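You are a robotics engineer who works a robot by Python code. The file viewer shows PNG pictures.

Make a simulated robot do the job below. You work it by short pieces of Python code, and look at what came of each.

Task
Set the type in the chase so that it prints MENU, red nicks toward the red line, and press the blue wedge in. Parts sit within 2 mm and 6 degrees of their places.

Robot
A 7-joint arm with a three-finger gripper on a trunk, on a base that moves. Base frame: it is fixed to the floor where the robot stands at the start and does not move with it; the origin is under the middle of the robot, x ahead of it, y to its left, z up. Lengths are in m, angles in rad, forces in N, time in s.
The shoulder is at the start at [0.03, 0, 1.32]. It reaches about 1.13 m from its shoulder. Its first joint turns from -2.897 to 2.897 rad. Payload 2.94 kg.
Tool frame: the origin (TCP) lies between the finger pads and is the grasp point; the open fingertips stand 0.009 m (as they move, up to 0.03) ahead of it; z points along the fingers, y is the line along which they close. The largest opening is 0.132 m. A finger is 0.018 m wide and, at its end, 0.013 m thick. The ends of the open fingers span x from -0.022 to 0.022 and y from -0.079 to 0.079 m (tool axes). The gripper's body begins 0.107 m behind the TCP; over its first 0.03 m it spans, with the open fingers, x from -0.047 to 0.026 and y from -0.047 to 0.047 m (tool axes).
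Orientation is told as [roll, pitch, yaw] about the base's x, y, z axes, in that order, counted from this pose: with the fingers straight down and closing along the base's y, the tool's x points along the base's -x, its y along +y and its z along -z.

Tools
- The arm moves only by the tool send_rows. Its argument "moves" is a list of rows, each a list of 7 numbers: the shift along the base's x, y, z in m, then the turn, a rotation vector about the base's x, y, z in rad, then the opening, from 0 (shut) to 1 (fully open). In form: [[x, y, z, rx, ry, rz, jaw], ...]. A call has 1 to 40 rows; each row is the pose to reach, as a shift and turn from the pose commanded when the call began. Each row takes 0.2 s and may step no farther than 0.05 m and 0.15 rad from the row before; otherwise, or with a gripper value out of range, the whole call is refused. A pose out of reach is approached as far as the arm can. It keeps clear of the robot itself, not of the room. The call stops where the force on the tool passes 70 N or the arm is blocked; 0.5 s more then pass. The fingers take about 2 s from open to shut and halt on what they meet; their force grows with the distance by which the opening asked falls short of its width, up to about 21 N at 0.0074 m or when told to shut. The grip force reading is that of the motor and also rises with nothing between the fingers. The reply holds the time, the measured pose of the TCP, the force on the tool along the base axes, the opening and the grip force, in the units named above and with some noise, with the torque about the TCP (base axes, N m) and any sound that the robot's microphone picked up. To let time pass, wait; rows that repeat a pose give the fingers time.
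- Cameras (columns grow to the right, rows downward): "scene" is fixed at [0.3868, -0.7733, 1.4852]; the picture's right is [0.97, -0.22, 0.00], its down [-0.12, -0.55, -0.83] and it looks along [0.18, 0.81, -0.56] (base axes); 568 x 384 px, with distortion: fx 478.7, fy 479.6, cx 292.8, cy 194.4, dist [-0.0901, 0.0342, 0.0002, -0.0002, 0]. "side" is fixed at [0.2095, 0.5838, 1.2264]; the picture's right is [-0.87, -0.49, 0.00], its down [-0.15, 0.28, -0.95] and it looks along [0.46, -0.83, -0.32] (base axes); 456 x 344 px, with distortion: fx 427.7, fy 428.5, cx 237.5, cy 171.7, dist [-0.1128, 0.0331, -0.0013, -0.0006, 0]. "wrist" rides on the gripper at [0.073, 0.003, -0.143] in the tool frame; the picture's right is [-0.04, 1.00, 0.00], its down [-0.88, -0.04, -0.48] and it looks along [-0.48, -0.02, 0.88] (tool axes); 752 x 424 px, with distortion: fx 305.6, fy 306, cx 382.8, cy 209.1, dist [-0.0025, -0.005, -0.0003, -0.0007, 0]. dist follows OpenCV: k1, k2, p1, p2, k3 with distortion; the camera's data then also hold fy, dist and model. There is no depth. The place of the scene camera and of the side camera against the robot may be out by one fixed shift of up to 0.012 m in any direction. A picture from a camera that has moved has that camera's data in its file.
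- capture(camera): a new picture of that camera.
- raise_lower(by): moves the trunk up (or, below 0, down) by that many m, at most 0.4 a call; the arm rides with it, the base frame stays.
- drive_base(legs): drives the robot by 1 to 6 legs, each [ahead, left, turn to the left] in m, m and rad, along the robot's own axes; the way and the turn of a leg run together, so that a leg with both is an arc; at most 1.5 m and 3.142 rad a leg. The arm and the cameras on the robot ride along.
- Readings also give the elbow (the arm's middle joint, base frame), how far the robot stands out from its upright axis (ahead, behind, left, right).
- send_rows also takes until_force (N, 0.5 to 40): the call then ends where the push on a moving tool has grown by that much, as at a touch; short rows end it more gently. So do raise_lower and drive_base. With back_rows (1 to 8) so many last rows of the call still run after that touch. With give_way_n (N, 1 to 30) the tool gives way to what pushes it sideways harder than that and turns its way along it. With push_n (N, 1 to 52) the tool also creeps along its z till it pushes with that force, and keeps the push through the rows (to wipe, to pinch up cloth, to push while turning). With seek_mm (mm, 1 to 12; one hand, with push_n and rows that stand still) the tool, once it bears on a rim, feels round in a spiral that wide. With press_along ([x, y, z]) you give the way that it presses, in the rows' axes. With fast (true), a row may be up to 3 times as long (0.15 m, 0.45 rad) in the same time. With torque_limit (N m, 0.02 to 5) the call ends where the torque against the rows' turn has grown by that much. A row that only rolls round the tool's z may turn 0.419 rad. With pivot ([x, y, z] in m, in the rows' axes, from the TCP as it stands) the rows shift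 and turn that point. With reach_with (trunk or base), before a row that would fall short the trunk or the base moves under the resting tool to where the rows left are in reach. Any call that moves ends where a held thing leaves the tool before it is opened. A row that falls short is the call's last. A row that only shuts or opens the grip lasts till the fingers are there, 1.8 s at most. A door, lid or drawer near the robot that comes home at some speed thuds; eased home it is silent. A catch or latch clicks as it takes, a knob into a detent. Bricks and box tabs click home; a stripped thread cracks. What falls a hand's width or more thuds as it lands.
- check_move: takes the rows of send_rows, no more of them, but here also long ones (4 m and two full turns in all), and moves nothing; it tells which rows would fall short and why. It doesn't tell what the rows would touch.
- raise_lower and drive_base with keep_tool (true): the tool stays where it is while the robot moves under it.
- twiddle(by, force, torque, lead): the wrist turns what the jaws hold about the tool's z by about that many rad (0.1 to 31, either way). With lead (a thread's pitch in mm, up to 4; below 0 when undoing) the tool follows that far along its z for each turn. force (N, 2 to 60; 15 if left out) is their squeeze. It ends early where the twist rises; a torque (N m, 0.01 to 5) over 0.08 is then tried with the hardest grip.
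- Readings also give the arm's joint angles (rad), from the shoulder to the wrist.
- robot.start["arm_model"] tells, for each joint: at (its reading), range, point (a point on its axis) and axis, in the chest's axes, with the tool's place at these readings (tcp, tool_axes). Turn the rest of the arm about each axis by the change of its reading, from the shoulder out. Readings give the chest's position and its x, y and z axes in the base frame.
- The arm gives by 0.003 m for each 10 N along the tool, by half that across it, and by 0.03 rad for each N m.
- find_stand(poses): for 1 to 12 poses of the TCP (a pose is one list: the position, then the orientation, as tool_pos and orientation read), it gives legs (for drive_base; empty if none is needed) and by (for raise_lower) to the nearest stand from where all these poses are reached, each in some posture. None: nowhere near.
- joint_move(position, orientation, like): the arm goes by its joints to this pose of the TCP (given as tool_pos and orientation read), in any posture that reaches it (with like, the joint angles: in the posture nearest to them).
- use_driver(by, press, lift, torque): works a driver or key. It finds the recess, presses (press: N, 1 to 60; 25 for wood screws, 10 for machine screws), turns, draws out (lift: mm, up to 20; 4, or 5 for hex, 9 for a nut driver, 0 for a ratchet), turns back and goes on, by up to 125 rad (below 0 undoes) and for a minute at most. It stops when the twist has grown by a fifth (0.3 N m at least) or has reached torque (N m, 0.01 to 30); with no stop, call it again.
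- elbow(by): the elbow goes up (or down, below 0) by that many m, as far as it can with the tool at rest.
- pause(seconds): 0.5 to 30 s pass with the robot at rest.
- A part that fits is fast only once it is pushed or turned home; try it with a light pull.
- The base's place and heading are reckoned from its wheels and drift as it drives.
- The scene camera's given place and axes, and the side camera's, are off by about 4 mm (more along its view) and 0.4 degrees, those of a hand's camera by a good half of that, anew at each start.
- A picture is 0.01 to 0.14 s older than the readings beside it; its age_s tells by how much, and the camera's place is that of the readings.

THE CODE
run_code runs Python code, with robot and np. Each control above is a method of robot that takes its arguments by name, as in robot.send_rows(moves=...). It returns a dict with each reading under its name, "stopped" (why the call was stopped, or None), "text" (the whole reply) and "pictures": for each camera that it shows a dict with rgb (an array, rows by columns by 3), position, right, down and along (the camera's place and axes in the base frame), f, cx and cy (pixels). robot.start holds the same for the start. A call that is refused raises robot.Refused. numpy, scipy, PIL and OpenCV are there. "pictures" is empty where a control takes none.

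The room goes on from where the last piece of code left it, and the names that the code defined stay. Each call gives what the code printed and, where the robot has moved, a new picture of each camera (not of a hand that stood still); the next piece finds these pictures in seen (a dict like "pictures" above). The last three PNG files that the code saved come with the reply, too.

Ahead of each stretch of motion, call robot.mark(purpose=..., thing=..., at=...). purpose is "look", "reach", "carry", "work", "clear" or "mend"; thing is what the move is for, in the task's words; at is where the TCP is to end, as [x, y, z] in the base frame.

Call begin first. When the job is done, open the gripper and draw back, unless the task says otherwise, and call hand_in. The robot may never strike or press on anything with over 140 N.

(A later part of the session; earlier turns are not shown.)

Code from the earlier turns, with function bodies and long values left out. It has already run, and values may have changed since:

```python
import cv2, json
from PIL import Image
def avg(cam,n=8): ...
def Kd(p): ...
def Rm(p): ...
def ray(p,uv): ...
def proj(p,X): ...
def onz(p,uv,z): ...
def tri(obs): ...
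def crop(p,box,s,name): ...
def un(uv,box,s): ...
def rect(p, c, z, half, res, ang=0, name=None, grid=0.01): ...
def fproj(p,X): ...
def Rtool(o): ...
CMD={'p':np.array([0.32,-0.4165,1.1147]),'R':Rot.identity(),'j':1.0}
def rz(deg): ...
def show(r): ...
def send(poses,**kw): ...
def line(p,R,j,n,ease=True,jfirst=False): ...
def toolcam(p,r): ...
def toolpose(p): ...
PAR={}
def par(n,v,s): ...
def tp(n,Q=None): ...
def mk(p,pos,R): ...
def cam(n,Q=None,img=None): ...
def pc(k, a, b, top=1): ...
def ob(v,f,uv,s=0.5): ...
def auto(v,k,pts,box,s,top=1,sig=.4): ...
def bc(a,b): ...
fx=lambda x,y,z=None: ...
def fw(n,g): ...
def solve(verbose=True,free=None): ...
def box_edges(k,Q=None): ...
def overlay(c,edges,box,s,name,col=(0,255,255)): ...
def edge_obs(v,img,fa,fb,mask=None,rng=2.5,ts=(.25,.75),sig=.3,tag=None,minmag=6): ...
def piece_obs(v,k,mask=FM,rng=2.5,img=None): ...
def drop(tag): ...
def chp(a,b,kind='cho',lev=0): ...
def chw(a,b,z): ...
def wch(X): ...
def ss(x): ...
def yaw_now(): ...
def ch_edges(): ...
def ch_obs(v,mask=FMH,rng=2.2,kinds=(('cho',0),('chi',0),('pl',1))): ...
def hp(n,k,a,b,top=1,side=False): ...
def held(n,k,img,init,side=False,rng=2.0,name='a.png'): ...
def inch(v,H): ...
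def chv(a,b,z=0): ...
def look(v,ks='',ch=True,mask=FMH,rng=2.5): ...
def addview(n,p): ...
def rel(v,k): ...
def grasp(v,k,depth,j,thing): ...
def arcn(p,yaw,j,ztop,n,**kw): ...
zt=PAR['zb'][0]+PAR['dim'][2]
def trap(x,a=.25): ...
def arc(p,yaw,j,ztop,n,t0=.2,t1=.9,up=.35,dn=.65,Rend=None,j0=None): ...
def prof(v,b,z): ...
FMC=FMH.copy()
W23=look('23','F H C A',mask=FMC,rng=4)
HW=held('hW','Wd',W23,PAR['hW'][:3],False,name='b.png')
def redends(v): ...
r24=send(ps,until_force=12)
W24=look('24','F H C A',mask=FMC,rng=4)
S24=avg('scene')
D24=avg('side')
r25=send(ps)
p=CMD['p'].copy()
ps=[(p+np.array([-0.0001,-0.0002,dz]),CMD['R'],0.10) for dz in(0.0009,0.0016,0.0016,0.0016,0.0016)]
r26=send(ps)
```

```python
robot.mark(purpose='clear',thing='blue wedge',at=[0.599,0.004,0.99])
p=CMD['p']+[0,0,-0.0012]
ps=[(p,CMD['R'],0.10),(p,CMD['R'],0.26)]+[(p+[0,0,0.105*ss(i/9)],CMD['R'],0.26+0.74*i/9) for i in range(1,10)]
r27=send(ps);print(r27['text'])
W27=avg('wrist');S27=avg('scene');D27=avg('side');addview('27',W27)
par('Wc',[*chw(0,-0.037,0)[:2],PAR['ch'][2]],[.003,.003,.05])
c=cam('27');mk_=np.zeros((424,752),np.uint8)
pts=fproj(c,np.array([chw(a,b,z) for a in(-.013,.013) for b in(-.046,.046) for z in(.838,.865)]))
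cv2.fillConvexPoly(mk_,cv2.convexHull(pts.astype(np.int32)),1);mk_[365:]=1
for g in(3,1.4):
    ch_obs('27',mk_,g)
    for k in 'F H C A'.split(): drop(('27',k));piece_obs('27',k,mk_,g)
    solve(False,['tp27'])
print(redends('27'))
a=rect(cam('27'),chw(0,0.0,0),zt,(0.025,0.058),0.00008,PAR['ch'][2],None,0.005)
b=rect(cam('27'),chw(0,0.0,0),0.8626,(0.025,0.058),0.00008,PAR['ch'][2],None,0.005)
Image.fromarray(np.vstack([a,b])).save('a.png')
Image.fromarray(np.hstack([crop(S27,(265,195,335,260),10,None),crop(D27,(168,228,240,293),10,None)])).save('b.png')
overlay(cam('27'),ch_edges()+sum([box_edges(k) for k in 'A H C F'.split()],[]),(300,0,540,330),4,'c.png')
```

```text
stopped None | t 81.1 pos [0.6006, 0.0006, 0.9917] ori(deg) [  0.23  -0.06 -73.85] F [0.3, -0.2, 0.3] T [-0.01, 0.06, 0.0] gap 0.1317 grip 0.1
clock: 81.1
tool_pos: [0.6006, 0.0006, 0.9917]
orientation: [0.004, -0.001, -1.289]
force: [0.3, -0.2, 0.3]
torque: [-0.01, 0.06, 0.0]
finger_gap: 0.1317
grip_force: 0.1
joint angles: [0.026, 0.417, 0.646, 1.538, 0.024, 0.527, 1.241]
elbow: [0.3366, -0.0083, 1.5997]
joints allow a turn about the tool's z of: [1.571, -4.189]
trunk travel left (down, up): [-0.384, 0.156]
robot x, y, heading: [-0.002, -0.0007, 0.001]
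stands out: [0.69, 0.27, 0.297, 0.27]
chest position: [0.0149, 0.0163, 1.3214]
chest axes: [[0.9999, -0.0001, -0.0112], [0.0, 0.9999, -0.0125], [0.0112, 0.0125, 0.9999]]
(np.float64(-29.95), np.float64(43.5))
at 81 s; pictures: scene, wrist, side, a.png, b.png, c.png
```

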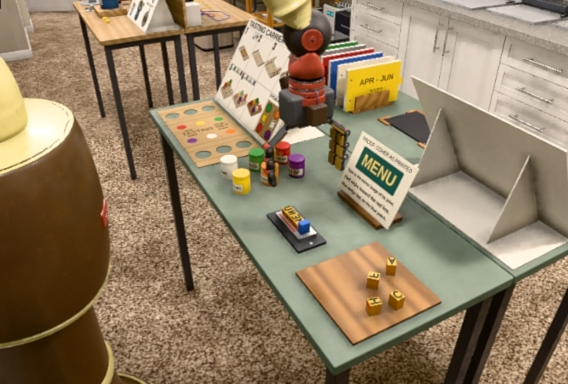

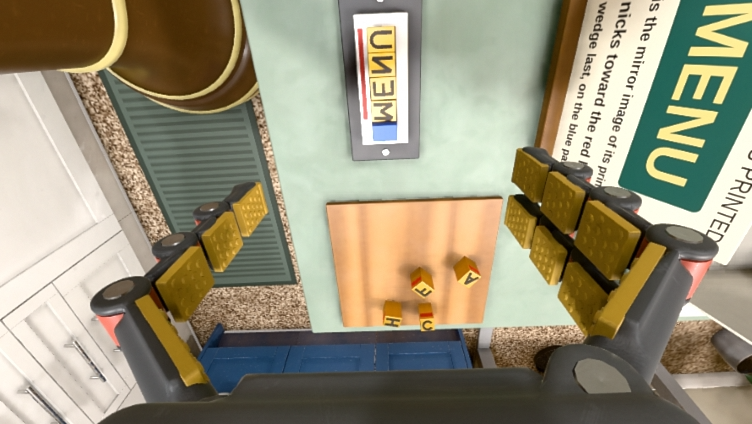

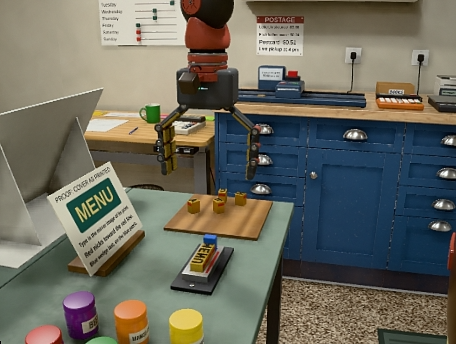

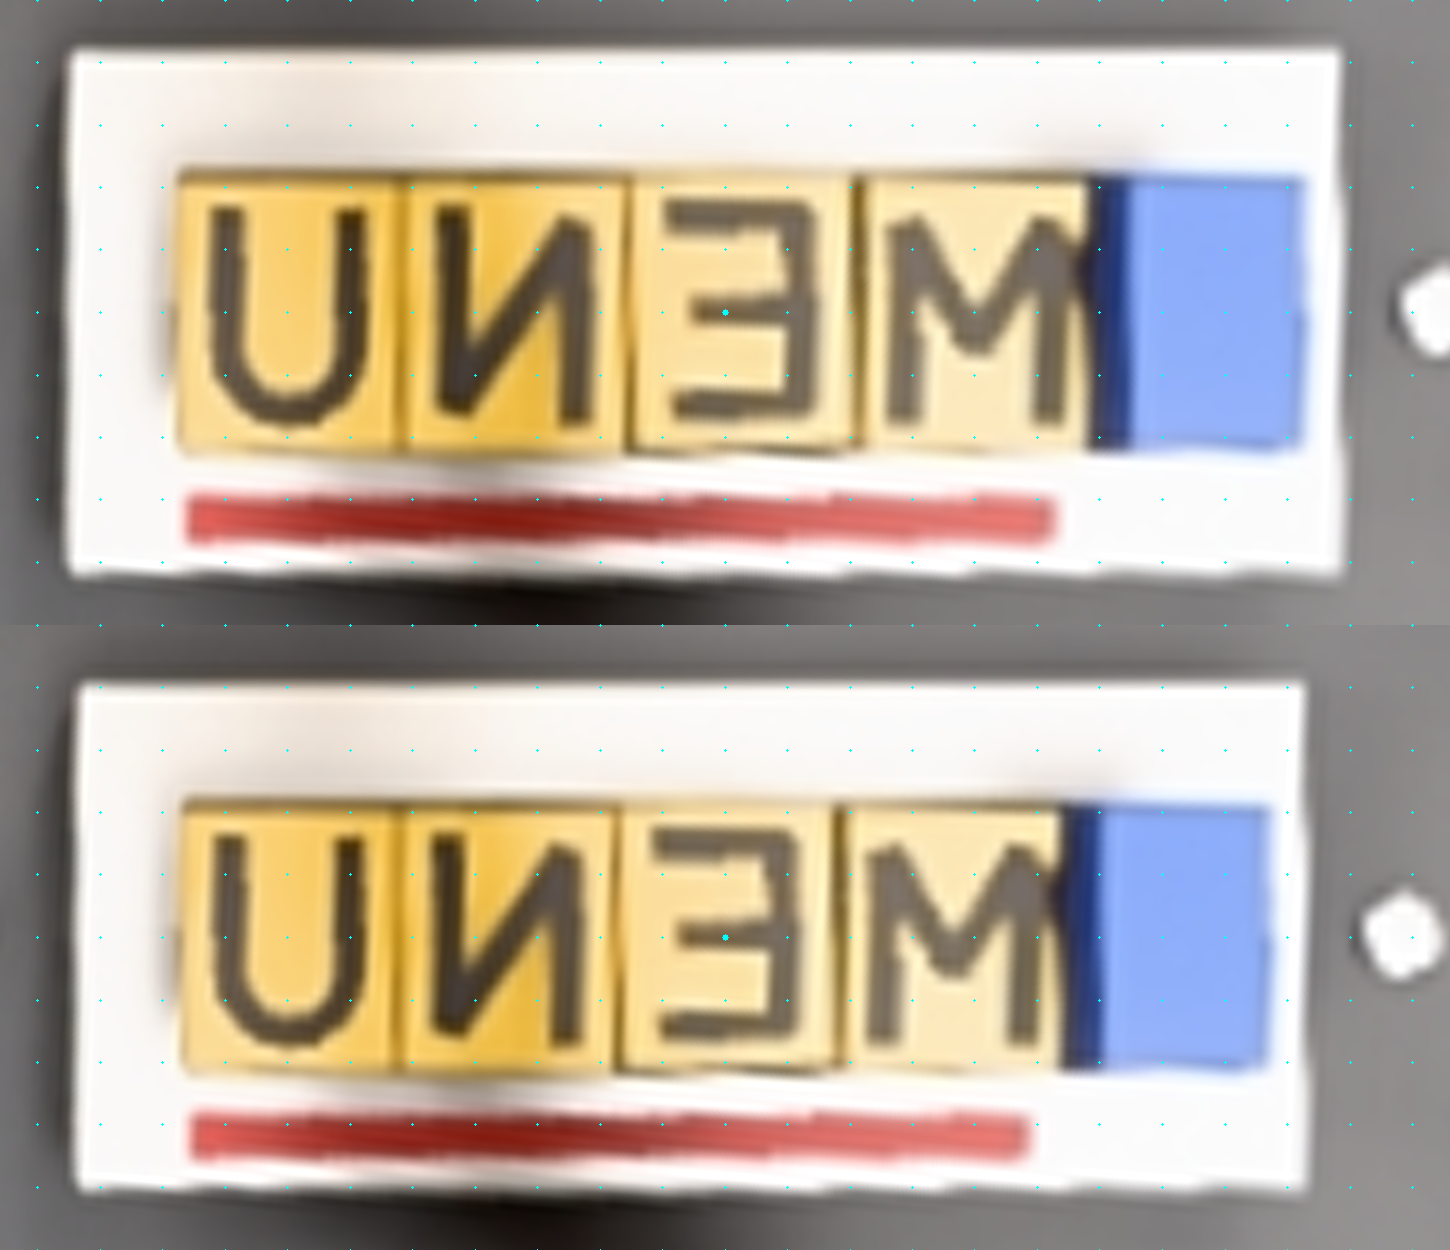

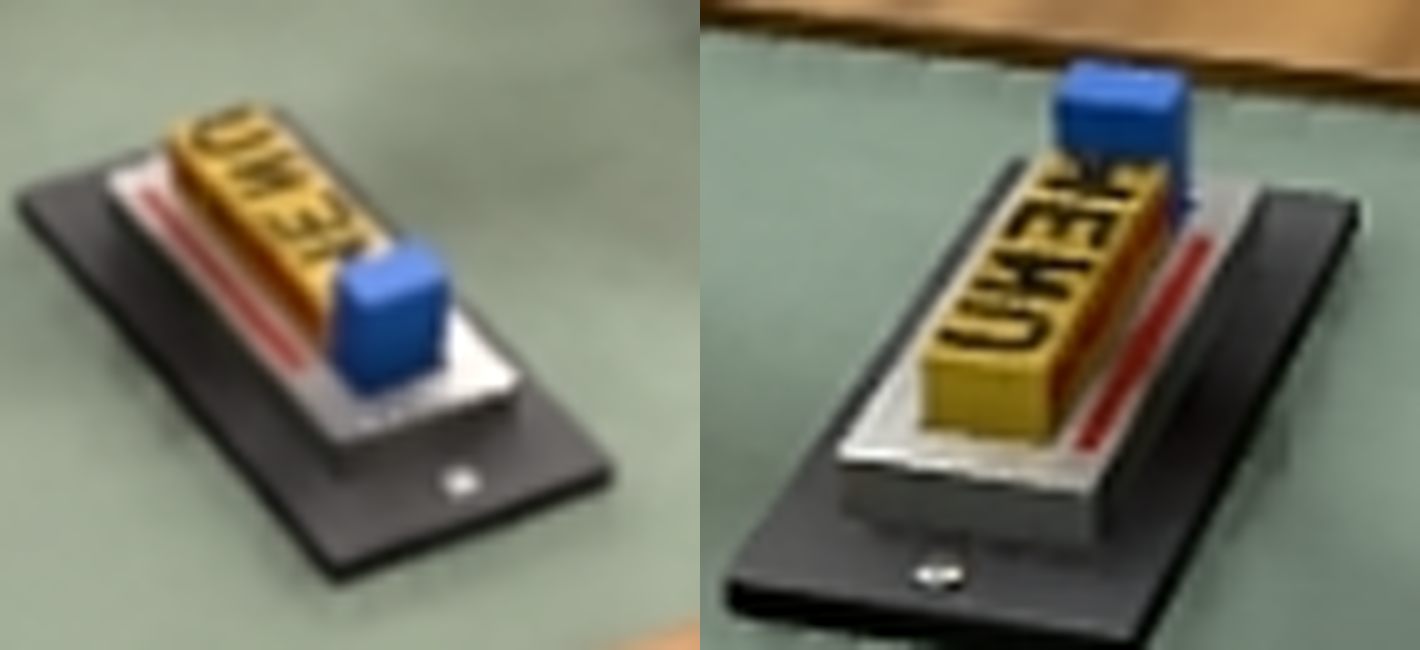

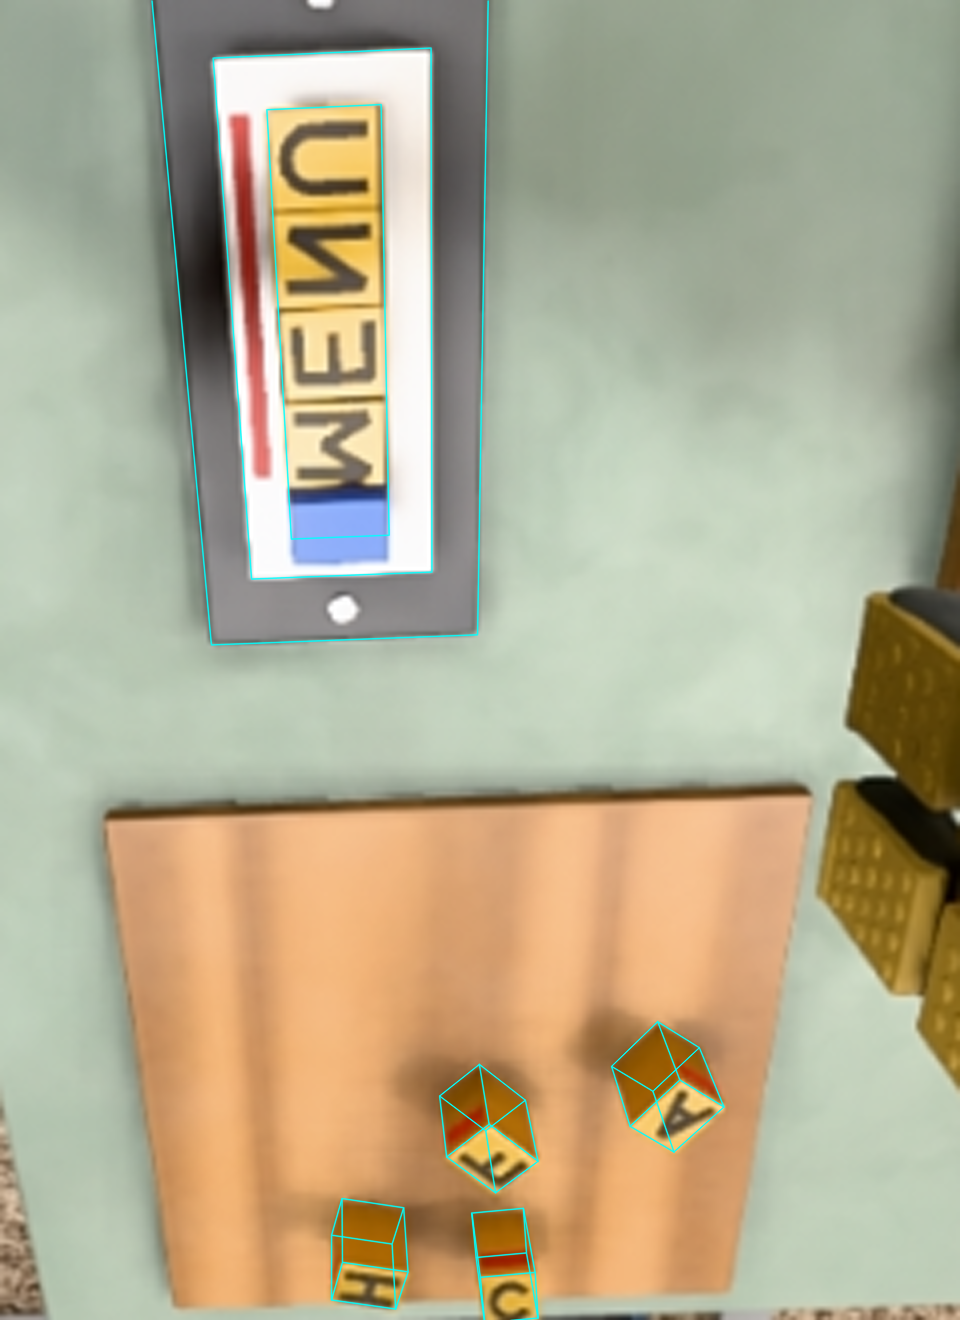

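Request:
hand_in()

```text
Handed in.
```

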